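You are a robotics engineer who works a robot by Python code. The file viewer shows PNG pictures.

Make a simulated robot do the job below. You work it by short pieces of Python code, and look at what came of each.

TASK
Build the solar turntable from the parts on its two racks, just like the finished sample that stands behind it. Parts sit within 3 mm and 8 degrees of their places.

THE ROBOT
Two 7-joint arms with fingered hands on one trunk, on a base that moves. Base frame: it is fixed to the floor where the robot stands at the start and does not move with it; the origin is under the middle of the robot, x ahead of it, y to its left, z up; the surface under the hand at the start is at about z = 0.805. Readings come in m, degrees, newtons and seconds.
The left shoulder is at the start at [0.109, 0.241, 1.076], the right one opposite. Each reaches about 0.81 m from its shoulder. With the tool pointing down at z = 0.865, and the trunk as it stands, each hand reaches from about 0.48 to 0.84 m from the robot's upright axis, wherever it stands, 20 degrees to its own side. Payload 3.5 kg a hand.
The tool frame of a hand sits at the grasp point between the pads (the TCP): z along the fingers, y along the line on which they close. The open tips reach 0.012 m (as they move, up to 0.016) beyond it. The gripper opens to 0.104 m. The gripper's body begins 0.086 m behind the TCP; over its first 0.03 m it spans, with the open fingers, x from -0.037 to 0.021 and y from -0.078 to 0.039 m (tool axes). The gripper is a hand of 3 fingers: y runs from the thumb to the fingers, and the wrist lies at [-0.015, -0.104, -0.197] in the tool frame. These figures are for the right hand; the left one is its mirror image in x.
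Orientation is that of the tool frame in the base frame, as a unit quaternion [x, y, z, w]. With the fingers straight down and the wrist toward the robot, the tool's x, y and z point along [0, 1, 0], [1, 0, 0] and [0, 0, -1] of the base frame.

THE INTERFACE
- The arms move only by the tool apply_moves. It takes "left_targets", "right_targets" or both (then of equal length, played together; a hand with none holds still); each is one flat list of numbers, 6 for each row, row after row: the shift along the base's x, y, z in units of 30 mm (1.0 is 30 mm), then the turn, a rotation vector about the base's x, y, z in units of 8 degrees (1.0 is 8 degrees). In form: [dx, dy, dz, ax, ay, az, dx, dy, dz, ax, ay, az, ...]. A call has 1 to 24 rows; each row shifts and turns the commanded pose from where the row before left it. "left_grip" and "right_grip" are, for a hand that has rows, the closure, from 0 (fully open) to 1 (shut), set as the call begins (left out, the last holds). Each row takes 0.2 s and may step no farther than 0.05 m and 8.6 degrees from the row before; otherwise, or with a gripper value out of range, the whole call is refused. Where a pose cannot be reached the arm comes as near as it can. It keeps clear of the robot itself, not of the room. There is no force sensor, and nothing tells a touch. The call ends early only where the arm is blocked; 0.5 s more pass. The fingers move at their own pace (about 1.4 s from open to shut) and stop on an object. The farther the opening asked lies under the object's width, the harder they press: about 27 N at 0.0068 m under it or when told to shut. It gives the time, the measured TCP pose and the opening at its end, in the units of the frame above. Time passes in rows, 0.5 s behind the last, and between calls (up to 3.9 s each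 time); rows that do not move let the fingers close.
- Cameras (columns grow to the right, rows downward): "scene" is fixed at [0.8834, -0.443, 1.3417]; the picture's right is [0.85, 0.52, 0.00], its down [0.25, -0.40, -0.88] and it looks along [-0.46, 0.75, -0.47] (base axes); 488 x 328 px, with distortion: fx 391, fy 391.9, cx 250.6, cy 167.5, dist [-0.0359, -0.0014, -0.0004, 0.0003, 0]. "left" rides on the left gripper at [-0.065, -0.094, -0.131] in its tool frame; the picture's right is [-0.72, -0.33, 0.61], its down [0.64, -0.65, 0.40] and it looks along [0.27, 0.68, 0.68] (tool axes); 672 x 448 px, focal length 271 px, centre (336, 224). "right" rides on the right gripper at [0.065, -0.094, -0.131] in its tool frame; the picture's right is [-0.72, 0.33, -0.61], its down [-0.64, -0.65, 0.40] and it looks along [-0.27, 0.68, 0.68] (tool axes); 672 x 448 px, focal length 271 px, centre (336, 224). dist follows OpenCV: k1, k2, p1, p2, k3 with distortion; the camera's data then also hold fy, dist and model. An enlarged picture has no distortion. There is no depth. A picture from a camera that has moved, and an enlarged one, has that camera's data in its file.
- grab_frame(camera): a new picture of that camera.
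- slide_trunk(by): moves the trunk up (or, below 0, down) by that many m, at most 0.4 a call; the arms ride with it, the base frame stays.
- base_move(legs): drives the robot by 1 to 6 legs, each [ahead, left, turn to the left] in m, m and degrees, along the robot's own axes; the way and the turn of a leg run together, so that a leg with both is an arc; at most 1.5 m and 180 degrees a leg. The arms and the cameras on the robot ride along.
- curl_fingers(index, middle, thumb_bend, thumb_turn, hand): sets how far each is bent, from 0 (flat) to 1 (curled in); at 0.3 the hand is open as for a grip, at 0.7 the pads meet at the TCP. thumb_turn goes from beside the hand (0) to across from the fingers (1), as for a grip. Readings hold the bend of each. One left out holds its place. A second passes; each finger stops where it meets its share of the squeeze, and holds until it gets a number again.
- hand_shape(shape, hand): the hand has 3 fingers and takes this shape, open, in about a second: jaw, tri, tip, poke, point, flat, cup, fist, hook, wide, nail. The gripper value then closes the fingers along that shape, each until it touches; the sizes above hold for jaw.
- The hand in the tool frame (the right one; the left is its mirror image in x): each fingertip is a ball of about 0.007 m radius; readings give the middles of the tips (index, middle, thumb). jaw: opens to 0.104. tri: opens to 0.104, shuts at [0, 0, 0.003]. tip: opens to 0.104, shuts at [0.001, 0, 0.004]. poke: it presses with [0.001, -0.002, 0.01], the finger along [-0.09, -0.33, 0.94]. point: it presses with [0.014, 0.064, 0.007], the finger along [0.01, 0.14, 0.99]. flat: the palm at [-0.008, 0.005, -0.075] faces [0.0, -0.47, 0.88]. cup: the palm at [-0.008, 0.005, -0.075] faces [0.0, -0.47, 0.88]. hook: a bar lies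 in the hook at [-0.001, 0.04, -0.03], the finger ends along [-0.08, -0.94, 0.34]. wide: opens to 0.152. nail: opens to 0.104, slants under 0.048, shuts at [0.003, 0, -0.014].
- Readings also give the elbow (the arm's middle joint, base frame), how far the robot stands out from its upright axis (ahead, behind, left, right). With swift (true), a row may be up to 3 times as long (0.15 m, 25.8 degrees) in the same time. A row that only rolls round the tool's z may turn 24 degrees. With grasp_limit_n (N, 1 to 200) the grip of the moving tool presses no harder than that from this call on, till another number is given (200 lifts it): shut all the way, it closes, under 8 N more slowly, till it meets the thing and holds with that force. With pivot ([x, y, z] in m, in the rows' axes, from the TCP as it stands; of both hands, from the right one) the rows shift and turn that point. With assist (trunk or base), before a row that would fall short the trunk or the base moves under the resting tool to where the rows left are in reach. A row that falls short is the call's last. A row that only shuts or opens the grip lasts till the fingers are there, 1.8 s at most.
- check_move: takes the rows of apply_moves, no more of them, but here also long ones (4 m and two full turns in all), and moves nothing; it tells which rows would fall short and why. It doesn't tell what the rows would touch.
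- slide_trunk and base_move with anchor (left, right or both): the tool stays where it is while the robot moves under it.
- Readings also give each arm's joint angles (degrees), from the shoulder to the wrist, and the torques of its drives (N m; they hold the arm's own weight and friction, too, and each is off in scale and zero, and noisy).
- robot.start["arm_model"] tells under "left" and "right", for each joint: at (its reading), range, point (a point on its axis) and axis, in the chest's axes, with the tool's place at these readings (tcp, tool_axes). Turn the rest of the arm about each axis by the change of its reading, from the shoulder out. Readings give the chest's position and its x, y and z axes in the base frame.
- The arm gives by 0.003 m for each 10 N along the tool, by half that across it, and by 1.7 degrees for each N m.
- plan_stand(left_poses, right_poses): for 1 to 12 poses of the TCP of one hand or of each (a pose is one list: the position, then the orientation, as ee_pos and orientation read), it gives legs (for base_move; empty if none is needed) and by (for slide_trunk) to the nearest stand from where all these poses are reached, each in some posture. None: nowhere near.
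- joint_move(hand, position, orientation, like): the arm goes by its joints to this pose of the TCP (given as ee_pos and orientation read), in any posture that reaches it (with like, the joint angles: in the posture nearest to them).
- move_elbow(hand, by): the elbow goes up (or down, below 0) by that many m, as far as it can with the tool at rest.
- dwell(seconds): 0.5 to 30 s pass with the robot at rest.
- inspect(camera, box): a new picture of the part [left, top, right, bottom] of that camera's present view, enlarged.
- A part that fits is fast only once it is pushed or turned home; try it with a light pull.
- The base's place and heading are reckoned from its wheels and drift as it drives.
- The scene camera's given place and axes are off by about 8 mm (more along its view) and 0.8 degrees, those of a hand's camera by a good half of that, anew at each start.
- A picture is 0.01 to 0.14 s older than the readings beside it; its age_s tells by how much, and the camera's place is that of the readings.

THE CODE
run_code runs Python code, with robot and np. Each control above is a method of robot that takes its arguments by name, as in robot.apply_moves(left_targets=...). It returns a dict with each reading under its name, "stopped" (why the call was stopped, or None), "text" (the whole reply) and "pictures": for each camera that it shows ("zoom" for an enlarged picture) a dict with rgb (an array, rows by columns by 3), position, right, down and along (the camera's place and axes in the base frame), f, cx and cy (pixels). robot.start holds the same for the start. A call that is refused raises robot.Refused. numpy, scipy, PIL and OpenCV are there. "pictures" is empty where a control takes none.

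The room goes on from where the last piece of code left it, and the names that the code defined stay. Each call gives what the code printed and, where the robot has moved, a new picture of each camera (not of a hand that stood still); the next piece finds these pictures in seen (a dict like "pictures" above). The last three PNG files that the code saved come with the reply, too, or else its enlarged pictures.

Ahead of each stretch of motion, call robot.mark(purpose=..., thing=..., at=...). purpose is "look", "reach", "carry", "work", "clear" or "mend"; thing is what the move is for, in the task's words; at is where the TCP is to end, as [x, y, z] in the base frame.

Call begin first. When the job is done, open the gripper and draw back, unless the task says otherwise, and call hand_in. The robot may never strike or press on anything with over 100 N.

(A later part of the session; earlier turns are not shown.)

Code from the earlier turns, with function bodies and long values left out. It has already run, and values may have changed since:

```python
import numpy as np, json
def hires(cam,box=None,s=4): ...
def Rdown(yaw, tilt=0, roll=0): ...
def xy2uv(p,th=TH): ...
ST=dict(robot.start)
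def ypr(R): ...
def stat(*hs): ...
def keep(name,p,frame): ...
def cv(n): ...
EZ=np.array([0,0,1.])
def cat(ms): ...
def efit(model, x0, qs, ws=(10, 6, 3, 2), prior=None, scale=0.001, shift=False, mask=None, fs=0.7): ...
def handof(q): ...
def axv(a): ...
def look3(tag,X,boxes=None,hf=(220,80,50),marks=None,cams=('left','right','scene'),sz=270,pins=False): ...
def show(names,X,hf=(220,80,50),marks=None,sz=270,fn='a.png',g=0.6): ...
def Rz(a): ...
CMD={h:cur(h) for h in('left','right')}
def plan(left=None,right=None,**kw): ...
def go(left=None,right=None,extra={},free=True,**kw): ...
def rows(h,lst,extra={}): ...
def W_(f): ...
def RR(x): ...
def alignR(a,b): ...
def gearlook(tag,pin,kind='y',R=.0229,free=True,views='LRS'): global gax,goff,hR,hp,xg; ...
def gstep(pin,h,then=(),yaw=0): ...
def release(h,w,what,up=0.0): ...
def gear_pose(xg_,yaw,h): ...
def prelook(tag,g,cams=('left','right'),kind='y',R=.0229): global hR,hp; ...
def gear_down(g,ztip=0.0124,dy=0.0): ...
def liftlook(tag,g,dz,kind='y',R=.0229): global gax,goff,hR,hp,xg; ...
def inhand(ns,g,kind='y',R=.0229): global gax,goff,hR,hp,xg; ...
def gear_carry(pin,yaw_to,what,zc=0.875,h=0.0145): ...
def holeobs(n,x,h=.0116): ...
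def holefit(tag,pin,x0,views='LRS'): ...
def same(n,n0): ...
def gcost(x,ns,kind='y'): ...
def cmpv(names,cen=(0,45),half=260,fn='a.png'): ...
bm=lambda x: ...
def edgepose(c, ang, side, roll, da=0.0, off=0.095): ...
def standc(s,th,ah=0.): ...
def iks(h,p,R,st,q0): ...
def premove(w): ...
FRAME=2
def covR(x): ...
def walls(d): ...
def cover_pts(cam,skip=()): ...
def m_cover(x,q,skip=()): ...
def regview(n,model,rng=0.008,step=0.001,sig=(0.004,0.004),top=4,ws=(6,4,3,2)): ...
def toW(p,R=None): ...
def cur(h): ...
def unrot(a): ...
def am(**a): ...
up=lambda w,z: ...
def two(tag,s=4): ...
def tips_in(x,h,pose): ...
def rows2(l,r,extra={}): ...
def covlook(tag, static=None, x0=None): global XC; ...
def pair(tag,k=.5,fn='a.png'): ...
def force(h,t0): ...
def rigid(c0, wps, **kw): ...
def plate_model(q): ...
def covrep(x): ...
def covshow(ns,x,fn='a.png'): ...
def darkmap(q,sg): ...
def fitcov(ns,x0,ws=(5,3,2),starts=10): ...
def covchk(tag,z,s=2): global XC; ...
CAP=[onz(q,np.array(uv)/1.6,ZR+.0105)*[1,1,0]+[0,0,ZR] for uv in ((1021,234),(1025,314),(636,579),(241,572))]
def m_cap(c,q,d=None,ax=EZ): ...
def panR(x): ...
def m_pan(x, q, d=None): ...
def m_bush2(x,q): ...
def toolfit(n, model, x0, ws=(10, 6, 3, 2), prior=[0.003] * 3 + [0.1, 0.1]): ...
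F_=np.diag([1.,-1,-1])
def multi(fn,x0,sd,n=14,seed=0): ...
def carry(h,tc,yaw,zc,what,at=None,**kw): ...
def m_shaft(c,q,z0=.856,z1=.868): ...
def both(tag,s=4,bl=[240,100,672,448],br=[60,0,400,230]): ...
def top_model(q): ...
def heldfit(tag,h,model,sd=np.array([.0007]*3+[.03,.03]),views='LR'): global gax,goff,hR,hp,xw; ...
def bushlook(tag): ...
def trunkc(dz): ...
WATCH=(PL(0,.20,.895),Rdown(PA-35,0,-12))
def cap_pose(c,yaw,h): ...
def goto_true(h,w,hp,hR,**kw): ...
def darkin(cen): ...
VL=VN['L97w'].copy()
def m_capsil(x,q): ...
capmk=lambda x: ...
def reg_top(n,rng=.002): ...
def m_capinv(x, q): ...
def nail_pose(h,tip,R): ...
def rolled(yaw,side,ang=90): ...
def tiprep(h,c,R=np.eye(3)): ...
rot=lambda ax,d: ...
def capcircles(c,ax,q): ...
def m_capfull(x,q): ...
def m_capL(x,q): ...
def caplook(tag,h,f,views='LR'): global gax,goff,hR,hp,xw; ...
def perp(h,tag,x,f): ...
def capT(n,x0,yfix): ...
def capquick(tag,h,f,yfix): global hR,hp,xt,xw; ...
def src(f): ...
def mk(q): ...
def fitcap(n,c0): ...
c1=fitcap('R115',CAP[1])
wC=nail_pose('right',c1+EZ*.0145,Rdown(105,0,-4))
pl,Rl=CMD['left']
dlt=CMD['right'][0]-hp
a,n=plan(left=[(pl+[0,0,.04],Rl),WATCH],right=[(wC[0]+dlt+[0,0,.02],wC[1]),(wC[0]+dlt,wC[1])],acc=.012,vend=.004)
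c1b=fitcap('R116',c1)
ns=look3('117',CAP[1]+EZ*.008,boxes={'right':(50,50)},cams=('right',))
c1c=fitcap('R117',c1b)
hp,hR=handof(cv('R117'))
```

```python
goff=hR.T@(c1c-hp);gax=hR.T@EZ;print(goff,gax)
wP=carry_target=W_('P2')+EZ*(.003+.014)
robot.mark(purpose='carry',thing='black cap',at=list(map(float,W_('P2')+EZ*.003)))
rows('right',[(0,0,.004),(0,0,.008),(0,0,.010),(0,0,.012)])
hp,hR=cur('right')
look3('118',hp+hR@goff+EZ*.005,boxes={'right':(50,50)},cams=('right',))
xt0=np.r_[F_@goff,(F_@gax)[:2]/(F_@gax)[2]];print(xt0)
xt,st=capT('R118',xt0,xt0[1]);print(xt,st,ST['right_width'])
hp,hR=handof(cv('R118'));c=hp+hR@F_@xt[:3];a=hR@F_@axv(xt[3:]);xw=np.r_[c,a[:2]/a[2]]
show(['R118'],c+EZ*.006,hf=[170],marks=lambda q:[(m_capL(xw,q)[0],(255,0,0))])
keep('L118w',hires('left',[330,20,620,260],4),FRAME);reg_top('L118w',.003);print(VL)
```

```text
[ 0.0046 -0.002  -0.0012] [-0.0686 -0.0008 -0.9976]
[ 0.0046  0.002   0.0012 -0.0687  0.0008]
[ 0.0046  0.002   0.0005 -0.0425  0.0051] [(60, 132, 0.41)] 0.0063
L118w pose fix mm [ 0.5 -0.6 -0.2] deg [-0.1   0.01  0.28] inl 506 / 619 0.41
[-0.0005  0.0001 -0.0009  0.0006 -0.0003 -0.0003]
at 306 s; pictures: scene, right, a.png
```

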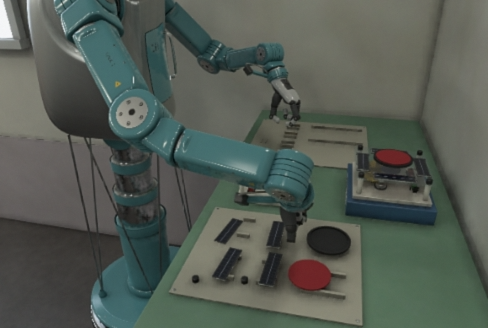

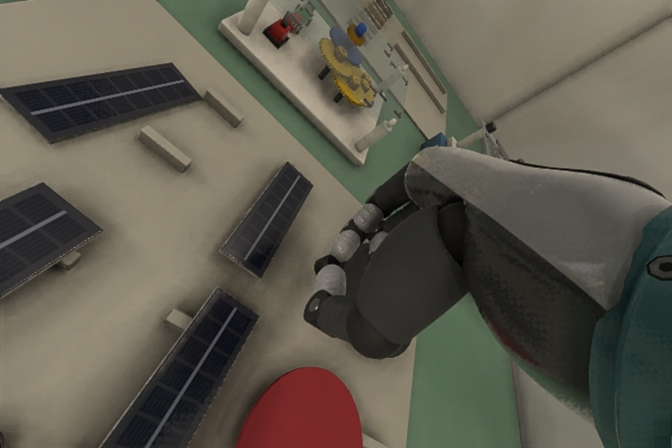

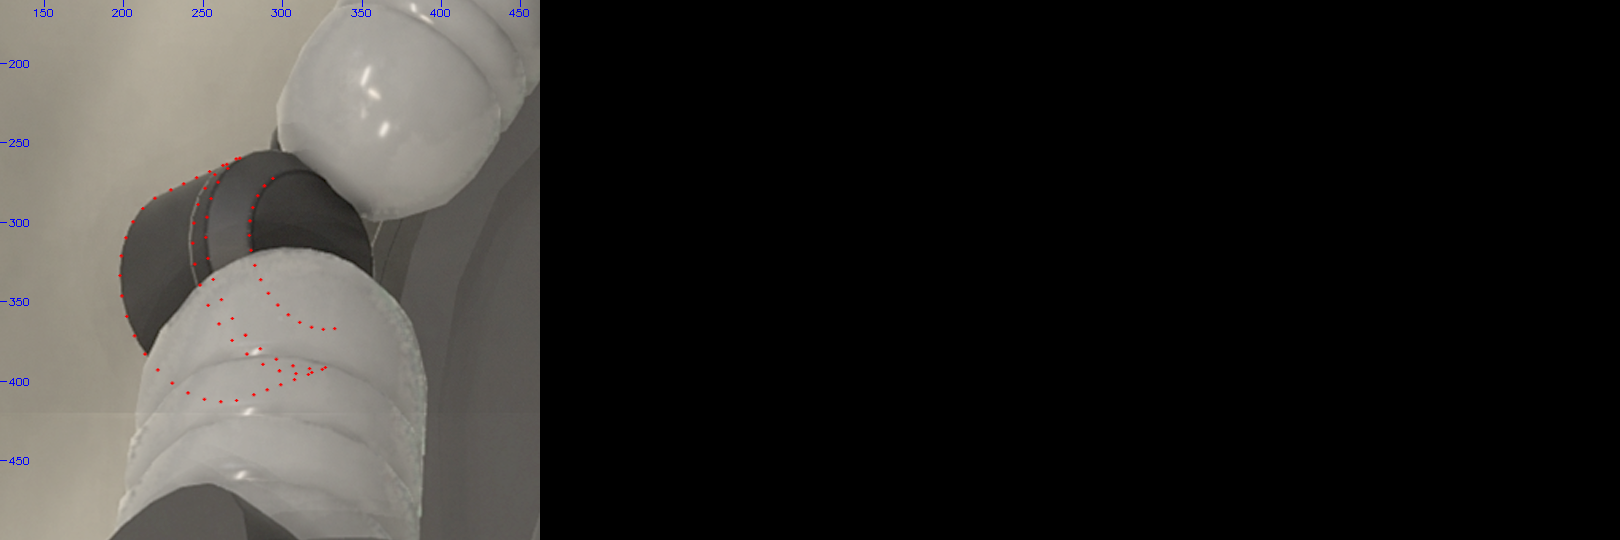

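```python
goff=F_@xt[:3];gax=F_@axv(xt[3:])
def chk_carry(h,tc,yaw,zc):
    p0,R0=CMD[h];Q=Rz(yaw-ypr(R0)[0])@alignR(R0@gax,EZ);R1=Q@R0;p1=tc-R1@goff
    a,n=plan(**{h:[(np.r_[p0[:2],zc],R0),(np.r_[p1[:2],zc],R1),(p1,R1)]},acc=0.01,vend=0.004,blend=0.025)
    t=robot.check_move(**unrot(a))['text'];print(n,ypr(R1).round(1),t.split('\n')[0]);return 'every row' in t
print(W_('P2'),xy2uv(W_('P2')))
tc=W_('P2')+EZ*.0135
if chk_carry('right',tc,65,.893):
    carry('right',tc,65,.893,'black cap',at=W_('P2')+EZ*.003)
    caplook('119','right','P2')
```

```text
[0.5075 0.4367 0.852 ] [0.622  0.2477 0.852 ]
15 [65.  -0.3 -2.4] every row is in reach
right 15 rows; err mm [ 0.9 -1.  -2.5] deg [-0.18  0.18 -0.03] w 0.0058 elbow uv [ 0.341 -0.005  1.015] tq [11.22, 0.92, 2.04, 5.3]
R119w pose fix mm [2.7 0.3 1.1] deg [0.   0.   0.19] inl 133 / 153 0.4
L119w pose fix mm [ 0.8 -0.4 -0.3] deg [-0.11  0.02  0.28] inl 503 / 608 0.47
by hand pose [ 0.93 -1.78 10.01] [0.  0.2] hand-cmd [ 0.9 -1.8 -0.5] [11.22  0.92  2.04  5.3   0.04  0.71 -0.1 ] 0.0058
fit [ 1.   -1.67  9.37] [ 1.1 -1.3] [(101, 132, 0.49), (39, 132, 0.5)]
at 309 s; pictures: scene, right, a.png
```

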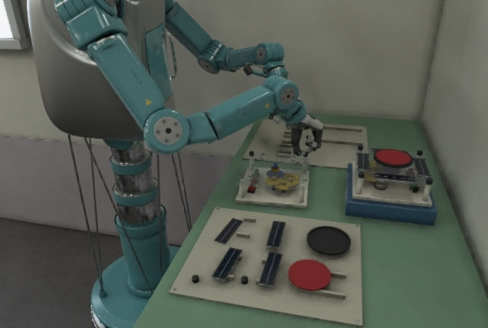

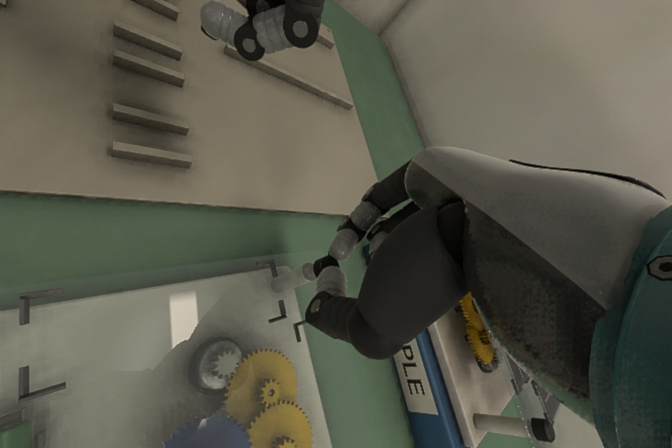

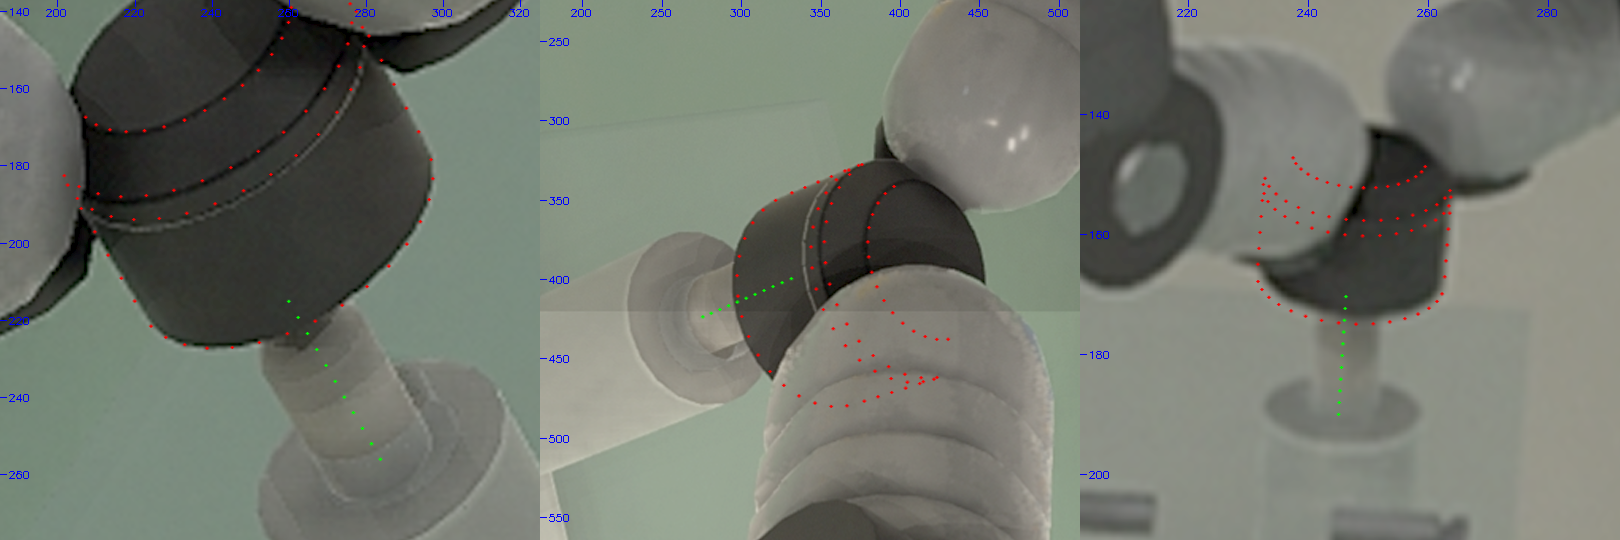

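```python
rows('right',[(-.001,.0018,-.001)])
caplook('120','right','P2')
```

```text
R120w pose fix mm [ 0.4 -1.5 -0.3] deg [-0.08  0.01  0.31] inl 127 / 145 0.39
L120w pose fix mm [ 0.7 -0.6 -0.3] deg [-0.1   0.03  0.28] inl 493 / 606 0.46
by hand pose [ 0.34 -0.4   8.28] [0.  0.1] hand-cmd [ 1.3 -2.2 -1.2] [11.9   0.68  1.97  4.87 -0.02  0.62 -0.06] 0.0058
fit [ 0.67 -0.13  7.18] [ 0.7 -1.5] [(99, 132, 0.5), (41, 132, 0.56)]
at 310 s; pictures: scene, a.png
```

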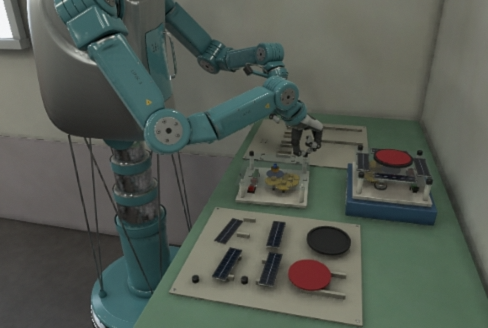

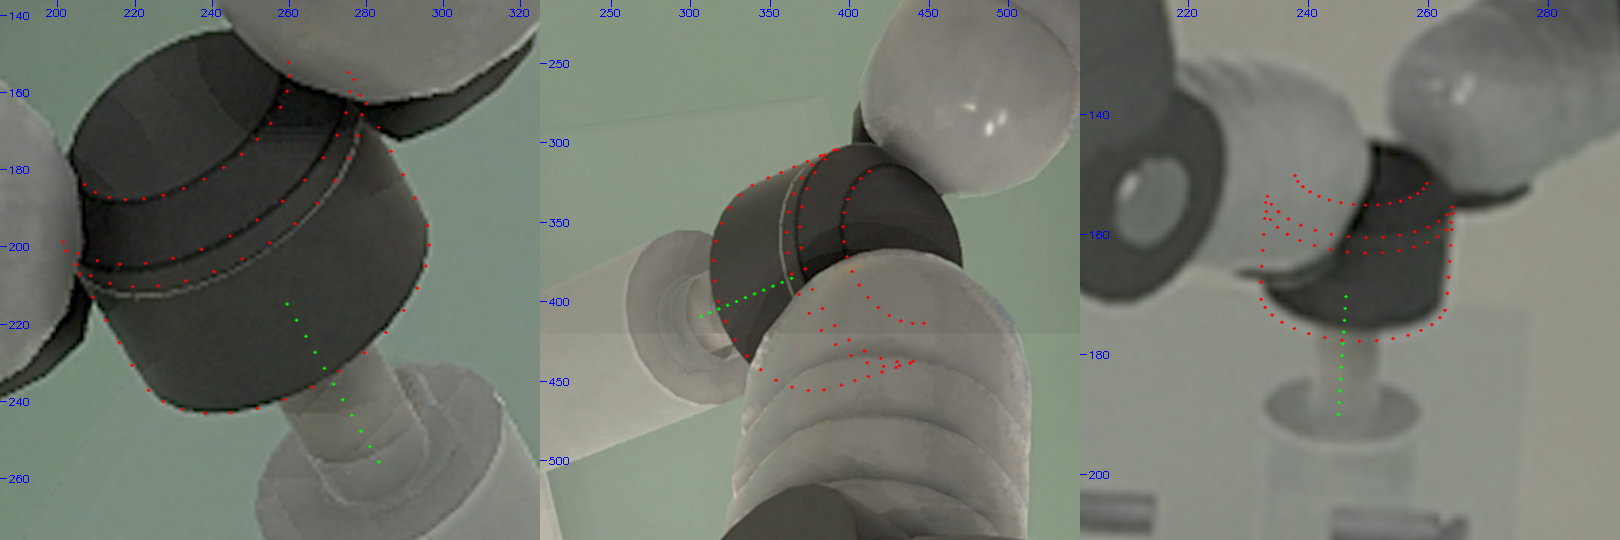

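```python
rows('right',[(-.0003,.0002,-.002),(0,0,-.002),(0,0,-.002),(0,0,-.0015)])
caplook('121','right','P2')
```

```text
R121w pose fix mm [ 1.1 -0.6 -0. ] deg [-0.03  0.02  0.28] inl 115 / 144 0.41
L121w pose fix mm [ 0.8 -0.4 -0.4] deg [-0.11  0.03  0.28] inl 483 / 594 0.47
by hand pose [0.02 0.63 2.42] [-0.  0.] hand-cmd [ 1.3 -1.3  0.4] [10.57  0.58  1.6   3.94 -0.1   0.64 -0.11] 0.0058
fit [0.13 0.49 1.41] [-1.4 -0.9] [(99, 132, 0.49), (60, 132, 0.47)]
at 311 s; pictures: scene, right, a.png
```

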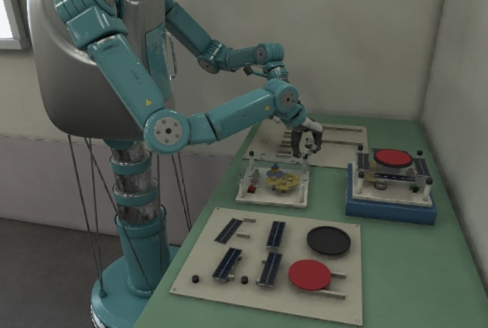

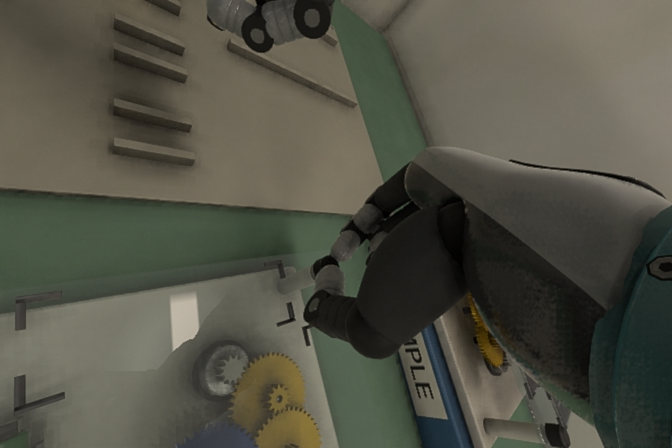

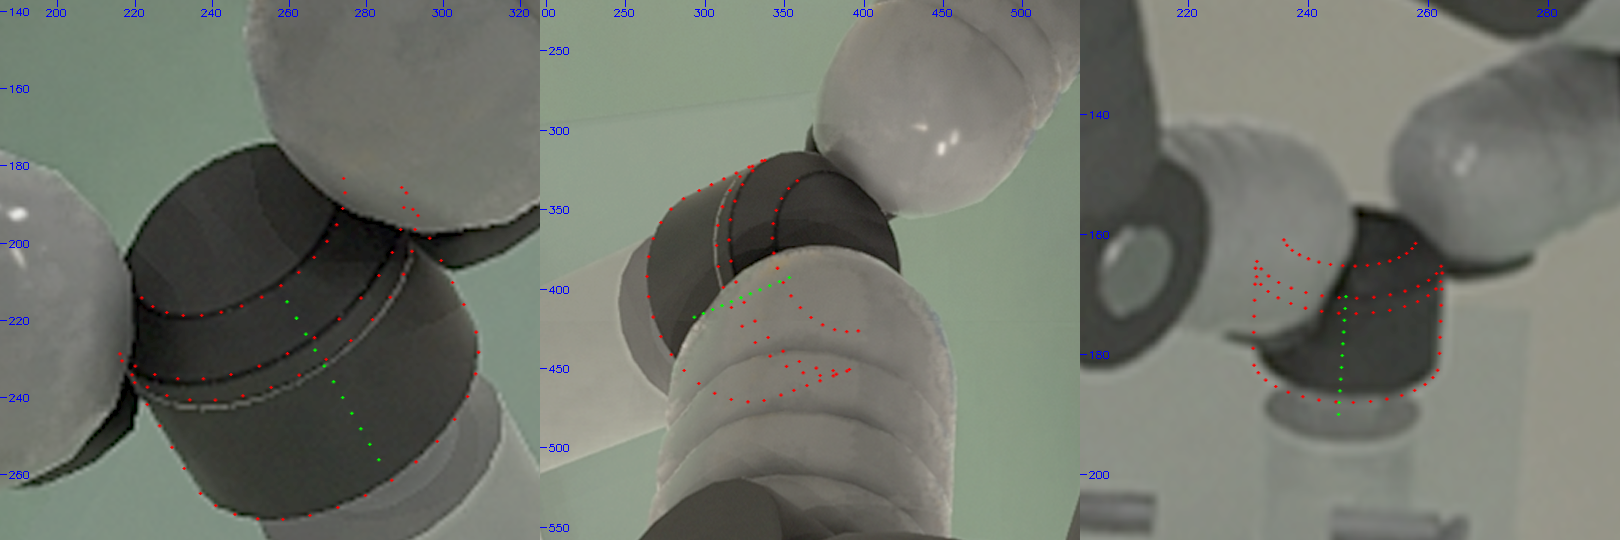

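```python
robot.mark(purpose='work',thing='black cap',at=list(map(float,cur('right')[0]-[0,0,.001])))
rows('right',[(0,0,-.002),(0,0,-.002),(0,0,-.002),(0,0,-.001)])
caplook('122','right','P2')
```

```text
R122w pose fix mm [2.1 0.2 0.1] deg [-0.01 -0.02  0.2 ] inl 112 / 146 0.4
L122w pose fix mm [-0.4 -2.1  0.4] deg [-0.09  0.02  0.26] inl 477 / 590 0.46
by hand pose [0.29 0.15 0.45] [-0.  -0.2] hand-cmd [ 1.6 -1.8  5.4] [ 7.75  0.91  0.4  -0.01 -0.01  0.47 -0.13] 0.0071
fit [0.12 0.1  0.2 ] [-1.6 -1.1] [(101, 132, 0.51), (59, 132, 0.43)]
at 312 s; pictures: scene, a.png
```

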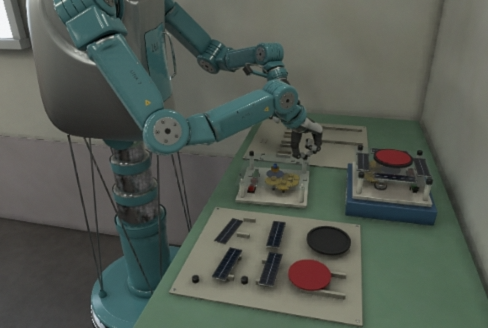

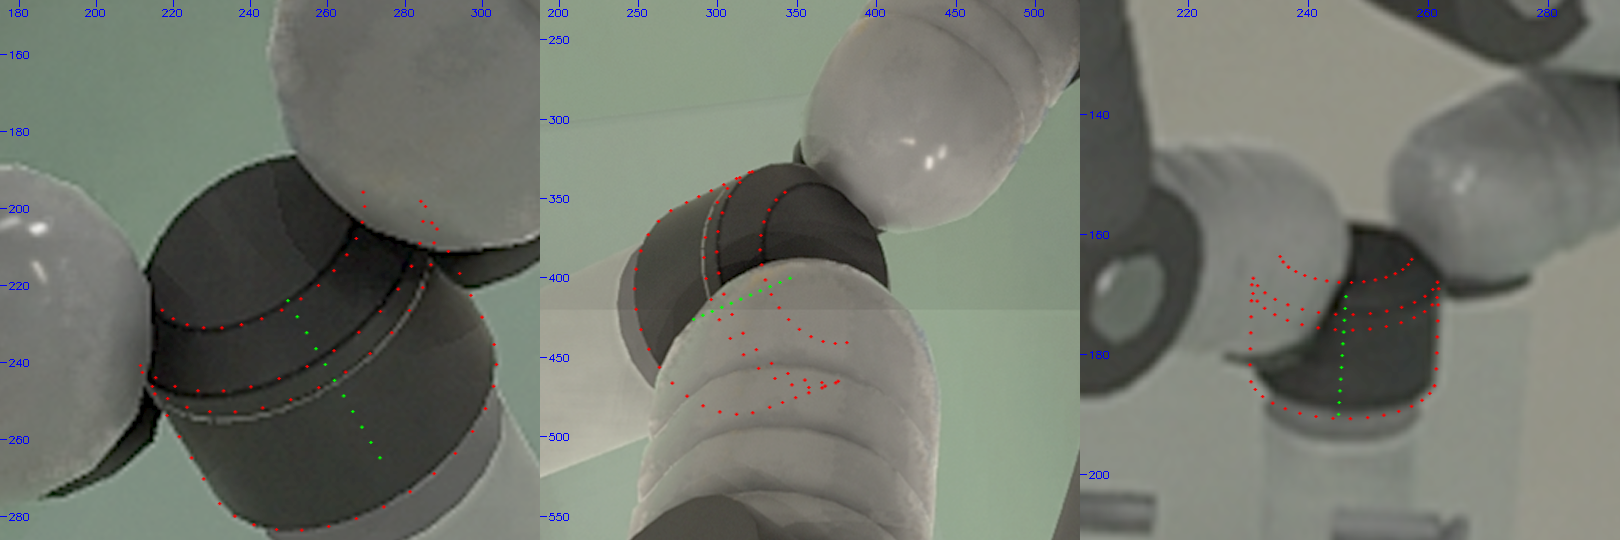

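```python
rows('right',[(0,0,.003),(0,0,.003),(0,0,.0025)])
caplook('123','right','P2')
```

```text
R123w pose fix mm [ 1.2 -0.5 -0.8] deg [0.01 0.01 0.41] inl 108 / 146 0.36
L123w pose fix mm [ 1.9 -1.9 -0.6] deg [-0.2  -0.02  0.36] inl 467 / 596 0.45
by hand pose [0.37 0.26 1.11] [0.1 0.2] hand-cmd [ 1.7 -1.7 -2.4] [12.73  1.04  2.66  5.99 -0.26  1.03 -0.07] 0.0058
fit [0.08 0.07 0.23] [-1.5 -0.8] [(99, 132, 0.53), (61, 132, 0.5)]
at 313 s; pictures: scene, a.png
```

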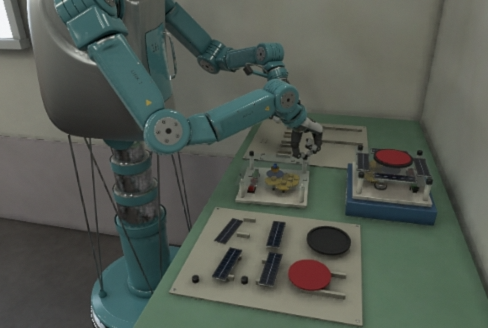

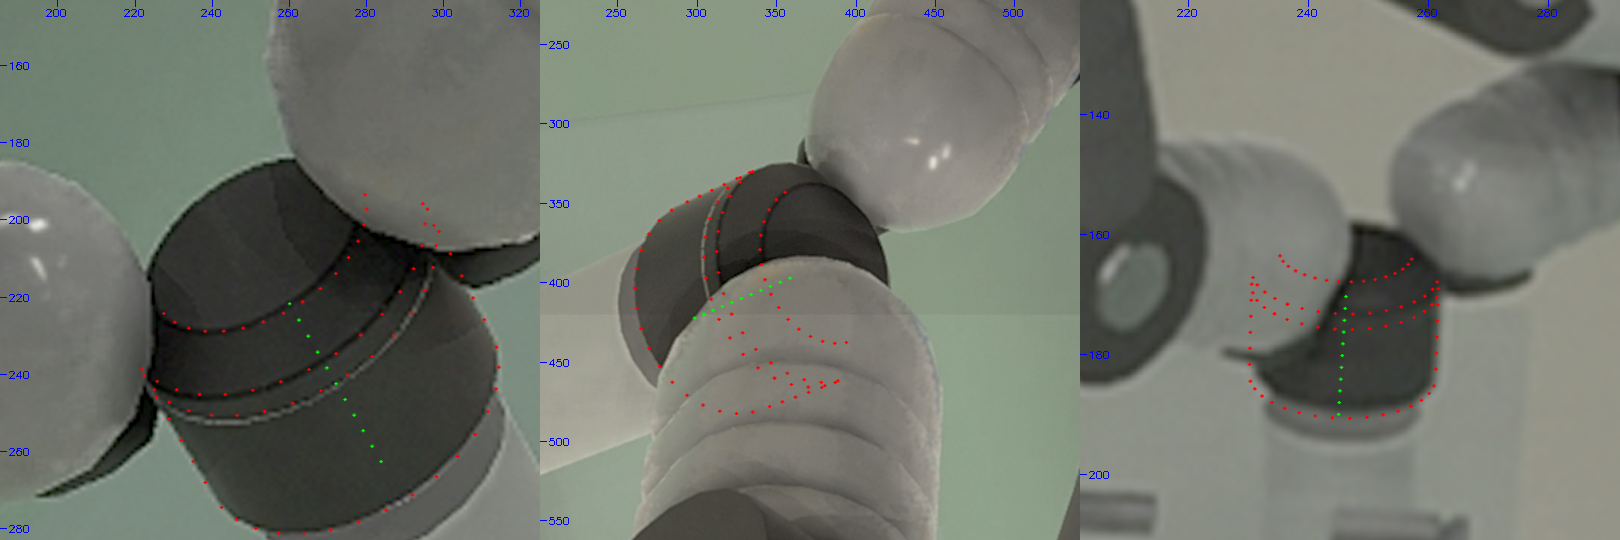

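```python
release('right',0.024,'black cap',up=-.0015)
def tocap(c,yaw,tag,zc=.89,hov=.03):
    global wC,c1,hp,hR
    wC=nail_pose('right',c+EZ*.0145,Rdown(yaw,0,-4));p0,R0=CMD['right']
    w=[(np.r_[p0[:2],zc],R0),(np.r_[wC[0][:2],zc-.015],wC[1]),(wC[0]+EZ*hov,wC[1])]
    a,n=plan(right=w,acc=.012,vend=.005);t=robot.check_move(**unrot(a))['text'];print(n,t.split('\n')[0])
    if 'every row' not in t: return
    robot.mark(purpose='reach',thing='black cap',at=list(map(float,wC[0])))
    go(right=w,acc=.012,vend=.005,free=False)
    ns=look3(tag,c+EZ*.005,boxes={'right':(45,45)},cams=('right','scene'))
    c1=fitcap('R'+tag,c);hp,hR=handof(cv('R'+tag));tiprep('right',c1,Rz(yaw))
    show(ns,c+EZ*.005,hf=[150,60],marks=lambda q:[(m_cap(c1,q)[0],(255,0,0))])
tocap(CAP[2],106,'124',zc=.895)
```

```text
17 every row is in reach
right 17 rows; err mm [-0.   0.1 -0.3] deg [-0.23  0.15 -0.08] w 0.0245 elbow uv [ 0.306 -0.176  1.102] tq [8.05, 10.0, 2.47, 1.88]
cap fit [-0.34 -0.21] [(86, 132, 0.49)]
tips [[20.9, -1.9, 43.0], [-18.1, -1.2, 43.8]] hand-cmd [ 0.8  0.6 -0.9] 0.0245 [[0.002, 0.0192, -0.0141], [0.0026, -0.0198, -0.0149]] [ 8.05 10.    2.47  1.88  0.46  0.14 -0.12]
at 318 s; pictures: scene, right, a.png
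```

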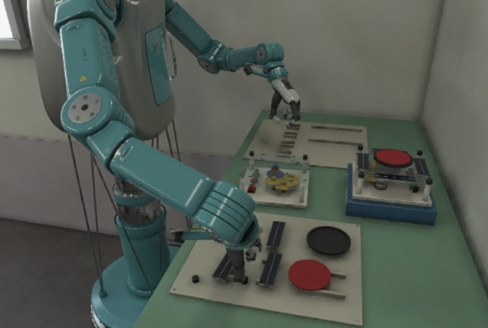

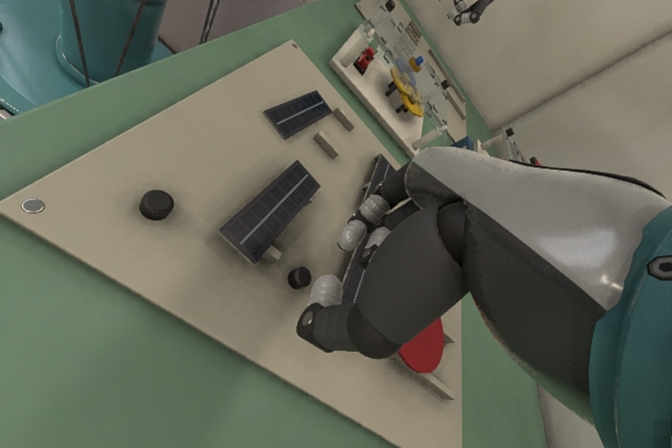

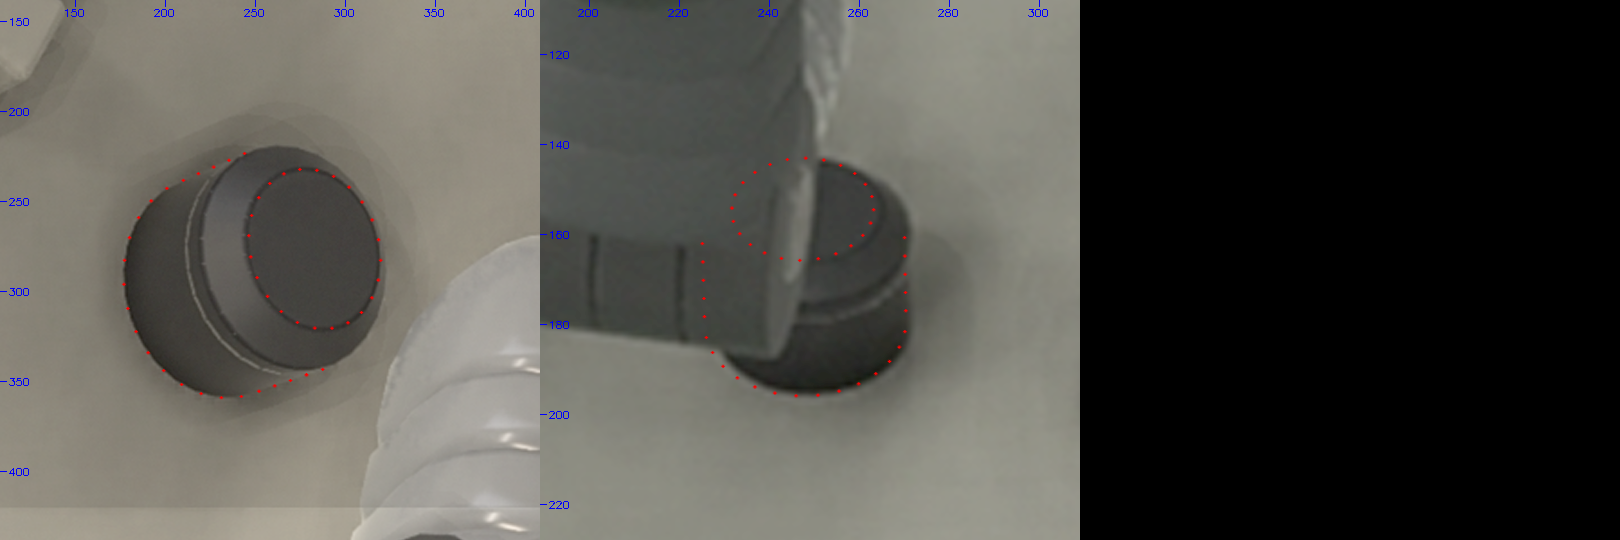

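```python
def downgrip(yaw,tag,goal=(.0004,-.001,.013)):
    global hp,hR,goff,gax,c1c
    T=np.array(ST['right_fingertips'])[[0,2]]@hR.T+hp;m=(T.mean(0)-c1)@Rz(yaw);d=Rz(yaw)@(np.array(goal)-m);p0,R0=CMD['right'];print(d)
    go(right=[(p0+d*[1,1,.5],R0),(p0+d,R0)],acc=.01,vend=.004,free=False)
    look3(tag+'o',c1+EZ*.008,boxes={'right':(50,50)},cams=('right',))
    c1c=fitcap('R'+tag+'o',c1);hp,hR=handof(cv('R'+tag+'o'));tiprep('right',c1c,Rz(yaw))
    T=np.array(ST['right_fingertips'])[[0,2]]@hR.T+hp;m=(T.mean(0)-c1c)@Rz(yaw)
    if np.abs(m-goal).max()>.0018: print('off',m);return
    rows('right',[(0,0,0)],extra={'right_grip':1.0,'grasp_limit_n':8})
    ns=look3(tag,c1+EZ*.008,boxes={'right':(50,50)},cams=('right',))
    c1c=fitcap('R'+tag,c1c);hp,hR=handof(cv('R'+tag));tiprep('right',c1c,Rz(yaw))
    show(['R'+tag+'o','R'+tag],c1+EZ*.008,hf=[170,170],marks=lambda q:[(m_cap(c1c,q)[0],(255,0,0))])
    goff=hR.T@(c1c-hp);gax=hR.T@EZ;print(goff,gax)
downgrip(106,'125')
```

```text
[-0.0002 -0.0011 -0.0304]
right 4 rows; err mm [ 1.  -0.1 -2.7] deg [-0.25  0.26  0.04] w 0.0245 elbow uv [ 0.325 -0.161  1.096] tq [8.52, 9.7, 2.14, 2.47]
cap fit [-1.3  -0.14] [(106, 132, 0.62)]
tips [[17.7, -0.8, 12.3], [-21.3, -0.1, 13.2]] hand-cmd [-0.4 -1.8 -1.2] 0.0245 [[0.002, 0.0192, -0.0141], [0.0026, -0.0198, -0.0149]] [ 8.52  9.7   2.14  2.47  0.52  0.1  -0.05]
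off [-0.0018 -0.0005  0.0127]
at 319 s; pictures: scene, right, 2925_zoom.png, 2926_zoom.png, 2927_zoom.png
```

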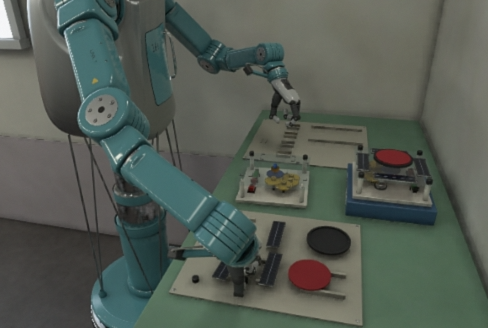

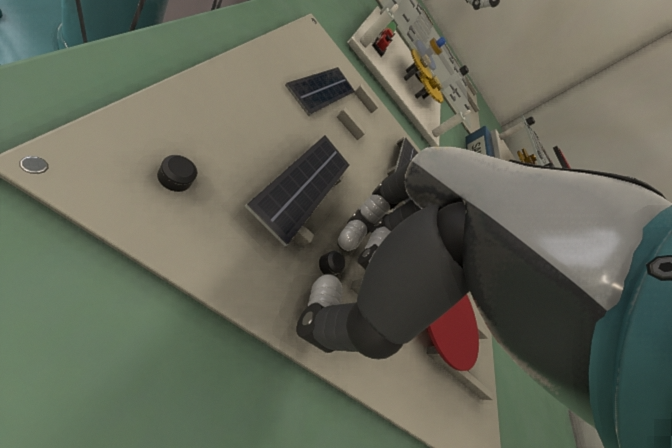

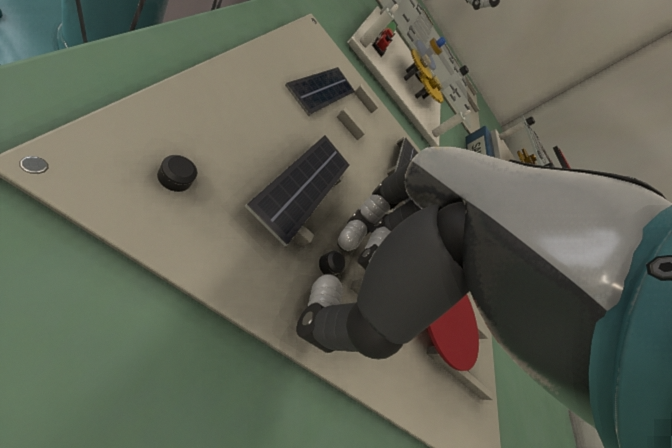

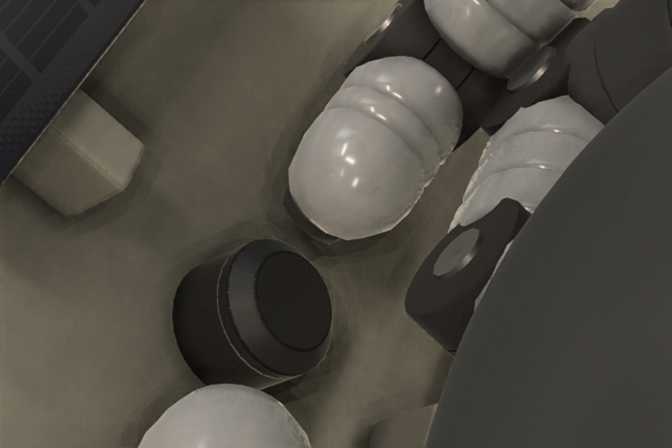

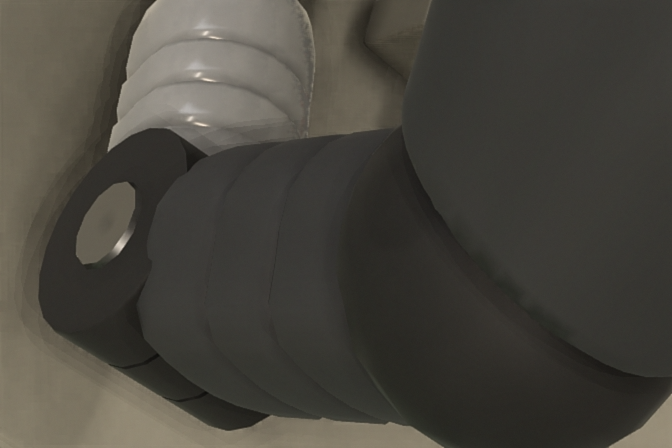

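```python
def gripcap(tag,yaw):
    global hp,hR,goff,gax,c1c
    rows('right',[(0,0,0)],extra={'right_grip':1.0,'grasp_limit_n':8})
    look3(tag,c1+EZ*.008,boxes={'right':(50,50)},cams=('right',))
    c1c=fitcap('R'+tag,c1c);hp,hR=handof(cv('R'+tag));tiprep('right',c1c,Rz(yaw))
    show(['R'+tag],c1+EZ*.008,hf=[170],marks=lambda q:[(m_cap(c1c,q)[0],(255,0,0))])
    goff=hR.T@(c1c-hp);gax=hR.T@EZ;print(goff,gax)
def liftcap(tag,f):
    global hp,hR,goff,gax,xt,xw
    robot.mark(purpose='carry',thing='black cap',at=list(map(float,W_(f)+EZ*.003)))
    rows('right',[(0,0,.004),(0,0,.008),(0,0,.010),(0,0,.012)])
    hp,hR=cur('right');look3(tag,hp+hR@goff+EZ*.005,boxes={'right':(50,50)},cams=('right',))
    xt0=np.r_[F_@goff,(F_@gax)[:2]/(F_@gax)[2]]
    xt,st=capT('R'+tag,xt0,.0019);print(xt,st,ST['right_width'],ST['right_fingertips'])
    hp,hR=handof(cv('R'+tag));c=hp+hR@F_@xt[:3];a=hR@F_@axv(xt[3:]);xw=np.r_[c,a[:2]/a[2]]
    show(['R'+tag],c+EZ*.006,hf=[170],marks=lambda q:[(m_capL(xw,q)[0],(255,0,0))],fn='b.png')
    goff=F_@xt[:3];gax=F_@axv(xt[3:])
gripcap('125',106)
if .005<ST['right_width']<.011: liftcap('126','P3')
```

```text
cap fit [ 0.51 -0.65] [(62, 132, 0.63)]
tips [[11.1, 0.5, 12.1], [-12.9, 0.7, 14.4]] hand-cmd [-0.4 -0.1 -0.8] 0.008 [[0.0036, 0.0102, -0.0136], [0.0036, -0.0138, -0.0158]] [ 8.14  9.16  1.71  2.06  0.34  0.05 -0.05]
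[ 0.0039 -0.0008 -0.0015] [-0.0673 -0.0025 -0.9977]
[ 0.004   0.0019  0.0011 -0.0911 -0.0015] [(61, 132, 0.59)] 0.0068 [[0.004, 0.0092, -0.0136], [-0.008, -0.0031, -0.0582], [0.0036, -0.0138, -0.0158]]
at 322 s; pictures: scene, right, a.png, b.png
```

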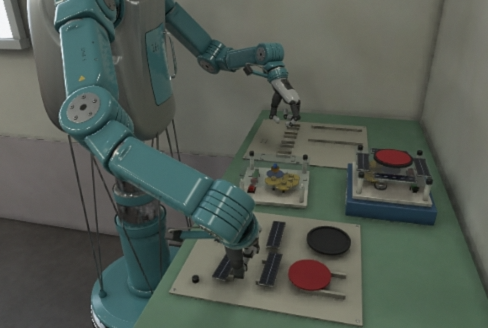

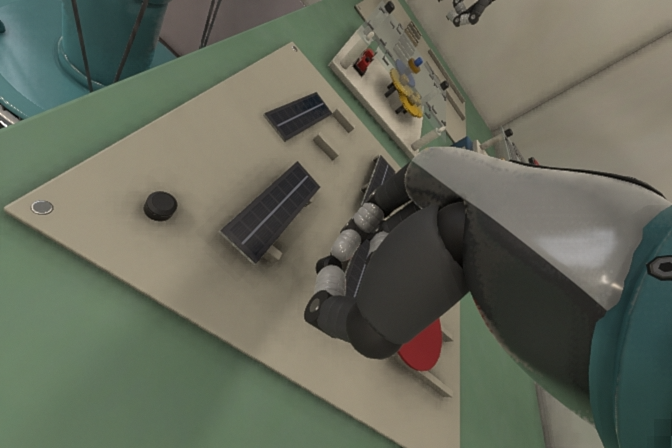

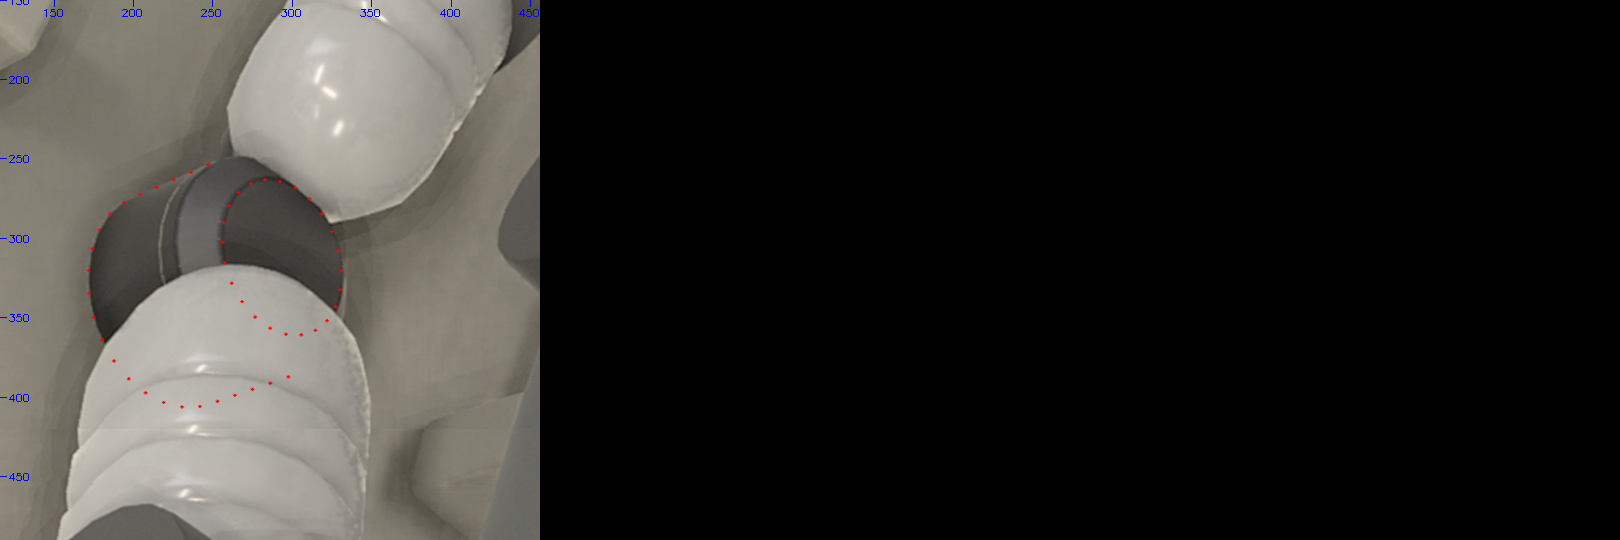

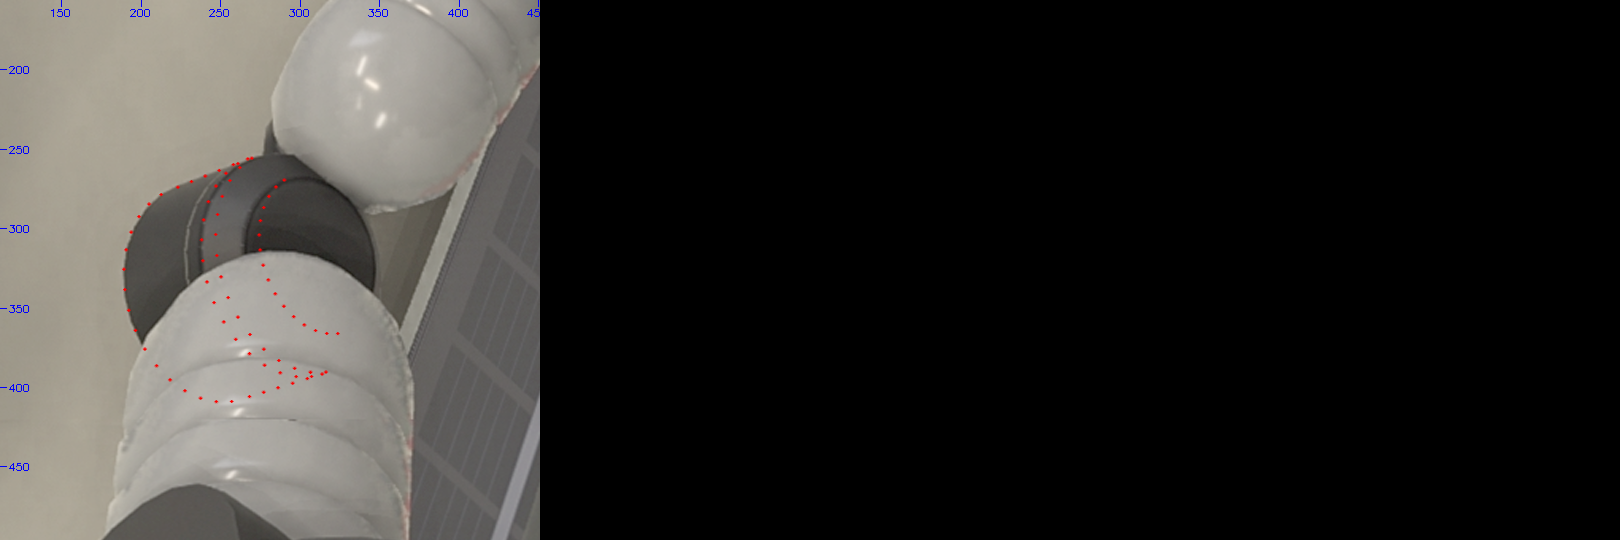

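```python
def capT2(n,yfix=.0019):
    o=[capT(n,np.array([.0046,yfix,z,s,0.]),yfix) for z in (0.,.001) for s in (-.04,0.,.03)]
    o.sort(key=lambda r:-r[1][0][0]*(1-.3*r[1][0][2]));return o[0]
xt,st=capT2('R126');print(xt,st)
hp,hR=handof(cv('R126'));c=hp+hR@F_@xt[:3];a=hR@F_@axv(xt[3:]);xw=np.r_[c,a[:2]/a[2]]
show(['R126'],c+EZ*.006,hf=[170],marks=lambda q:[(m_capL(xw,q)[0],(255,0,0))],fn='b.png')
goff=F_@xt[:3];gax=F_@axv(xt[3:])
tc=W_('P3')+EZ*.0135+[-.001,.0015,0]
for y in (65,75,85): chk_carry('right',tc,y,.885)
```

```text
[ 0.004   0.0019  0.0019 -0.0187  0.1267] [(61, 132, 0.48)]
14 [65.3 -7.2 -1.1] every row is in reach
14 [75.3 -7.2 -1.1] every row is in reach
14 [85.3 -7.2 -1.1] every row is in reach
at 322 s; pictures: scene, b.png
```

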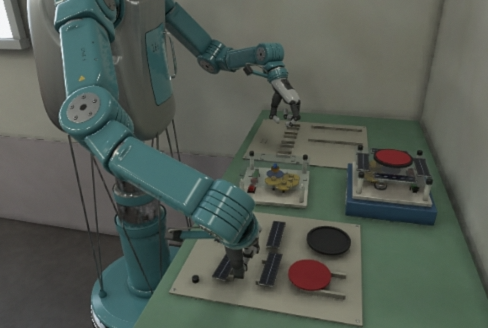

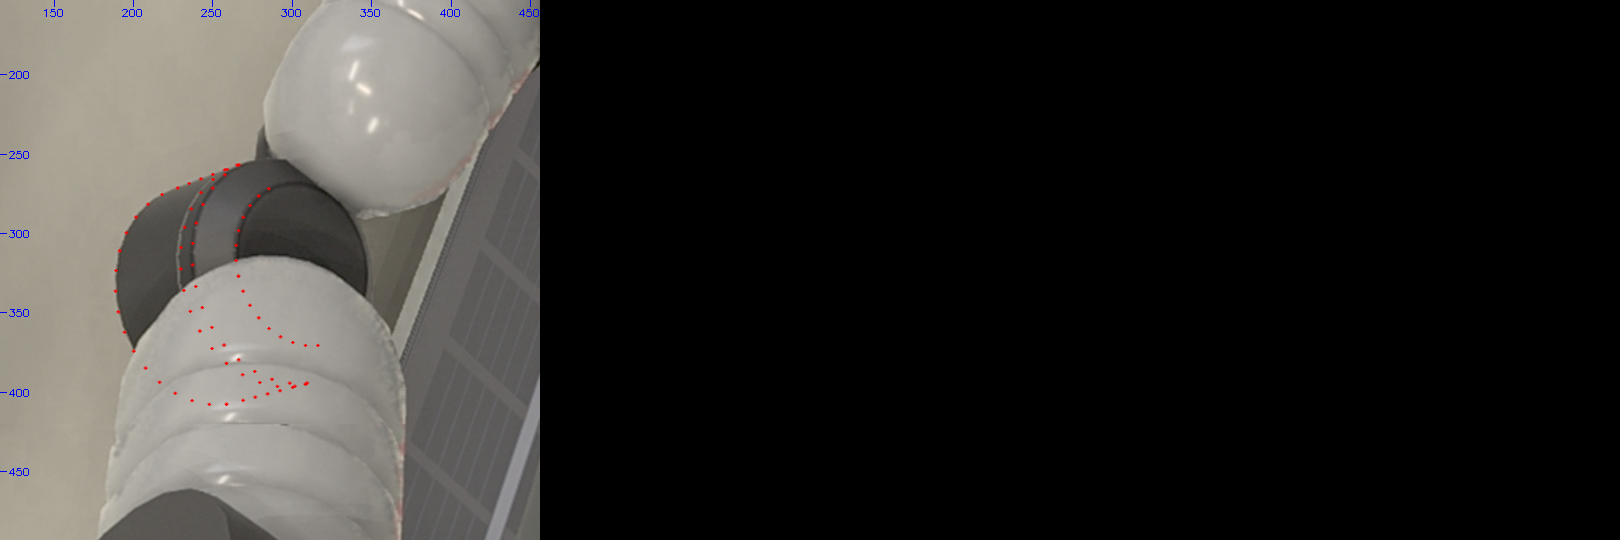

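```python
xt=np.array([.0043,.0019,.0012,-.02,.06]);goff=F_@xt[:3];gax=F_@axv(xt[3:])
tc=W_('P3')+EZ*.0145+[-.001,.0015,0]
carry('right',tc,70,.888,'black cap',at=W_('P3')+EZ*.003)
caplook('127','right','P3')
```

```text
right 14 rows; err mm [ 1.8 -1.2  0.9] deg [ 0.06  0.17 -0.12] w 0.0067 elbow uv [ 0.333 -0.094  1.042] tq [10.51, 4.35, 2.86, 4.29]
R127w pose fix mm [ 1.9 -0.1  0.7] deg [-0.05  0.03  0.47] inl 362 / 426 0.49
L127w pose fix mm [ 1.2 -2.4 -0.6] deg [-0.19 -0.05  0.49] inl 509 / 601 0.44
by hand pose [ 2.04  0.47 12.17] [0.1 0. ] hand-cmd [ 3.  -1.   0.7] [10.51  4.35  2.86  4.29  0.16  0.64 -0.1 ] 0.0067
fit [ 2.72  0.69 11.7 ] [-1.4 -3.8] [(92, 132, 0.47), (62, 132, 0.46)]
at 325 s; pictures: scene, right, a.png
```

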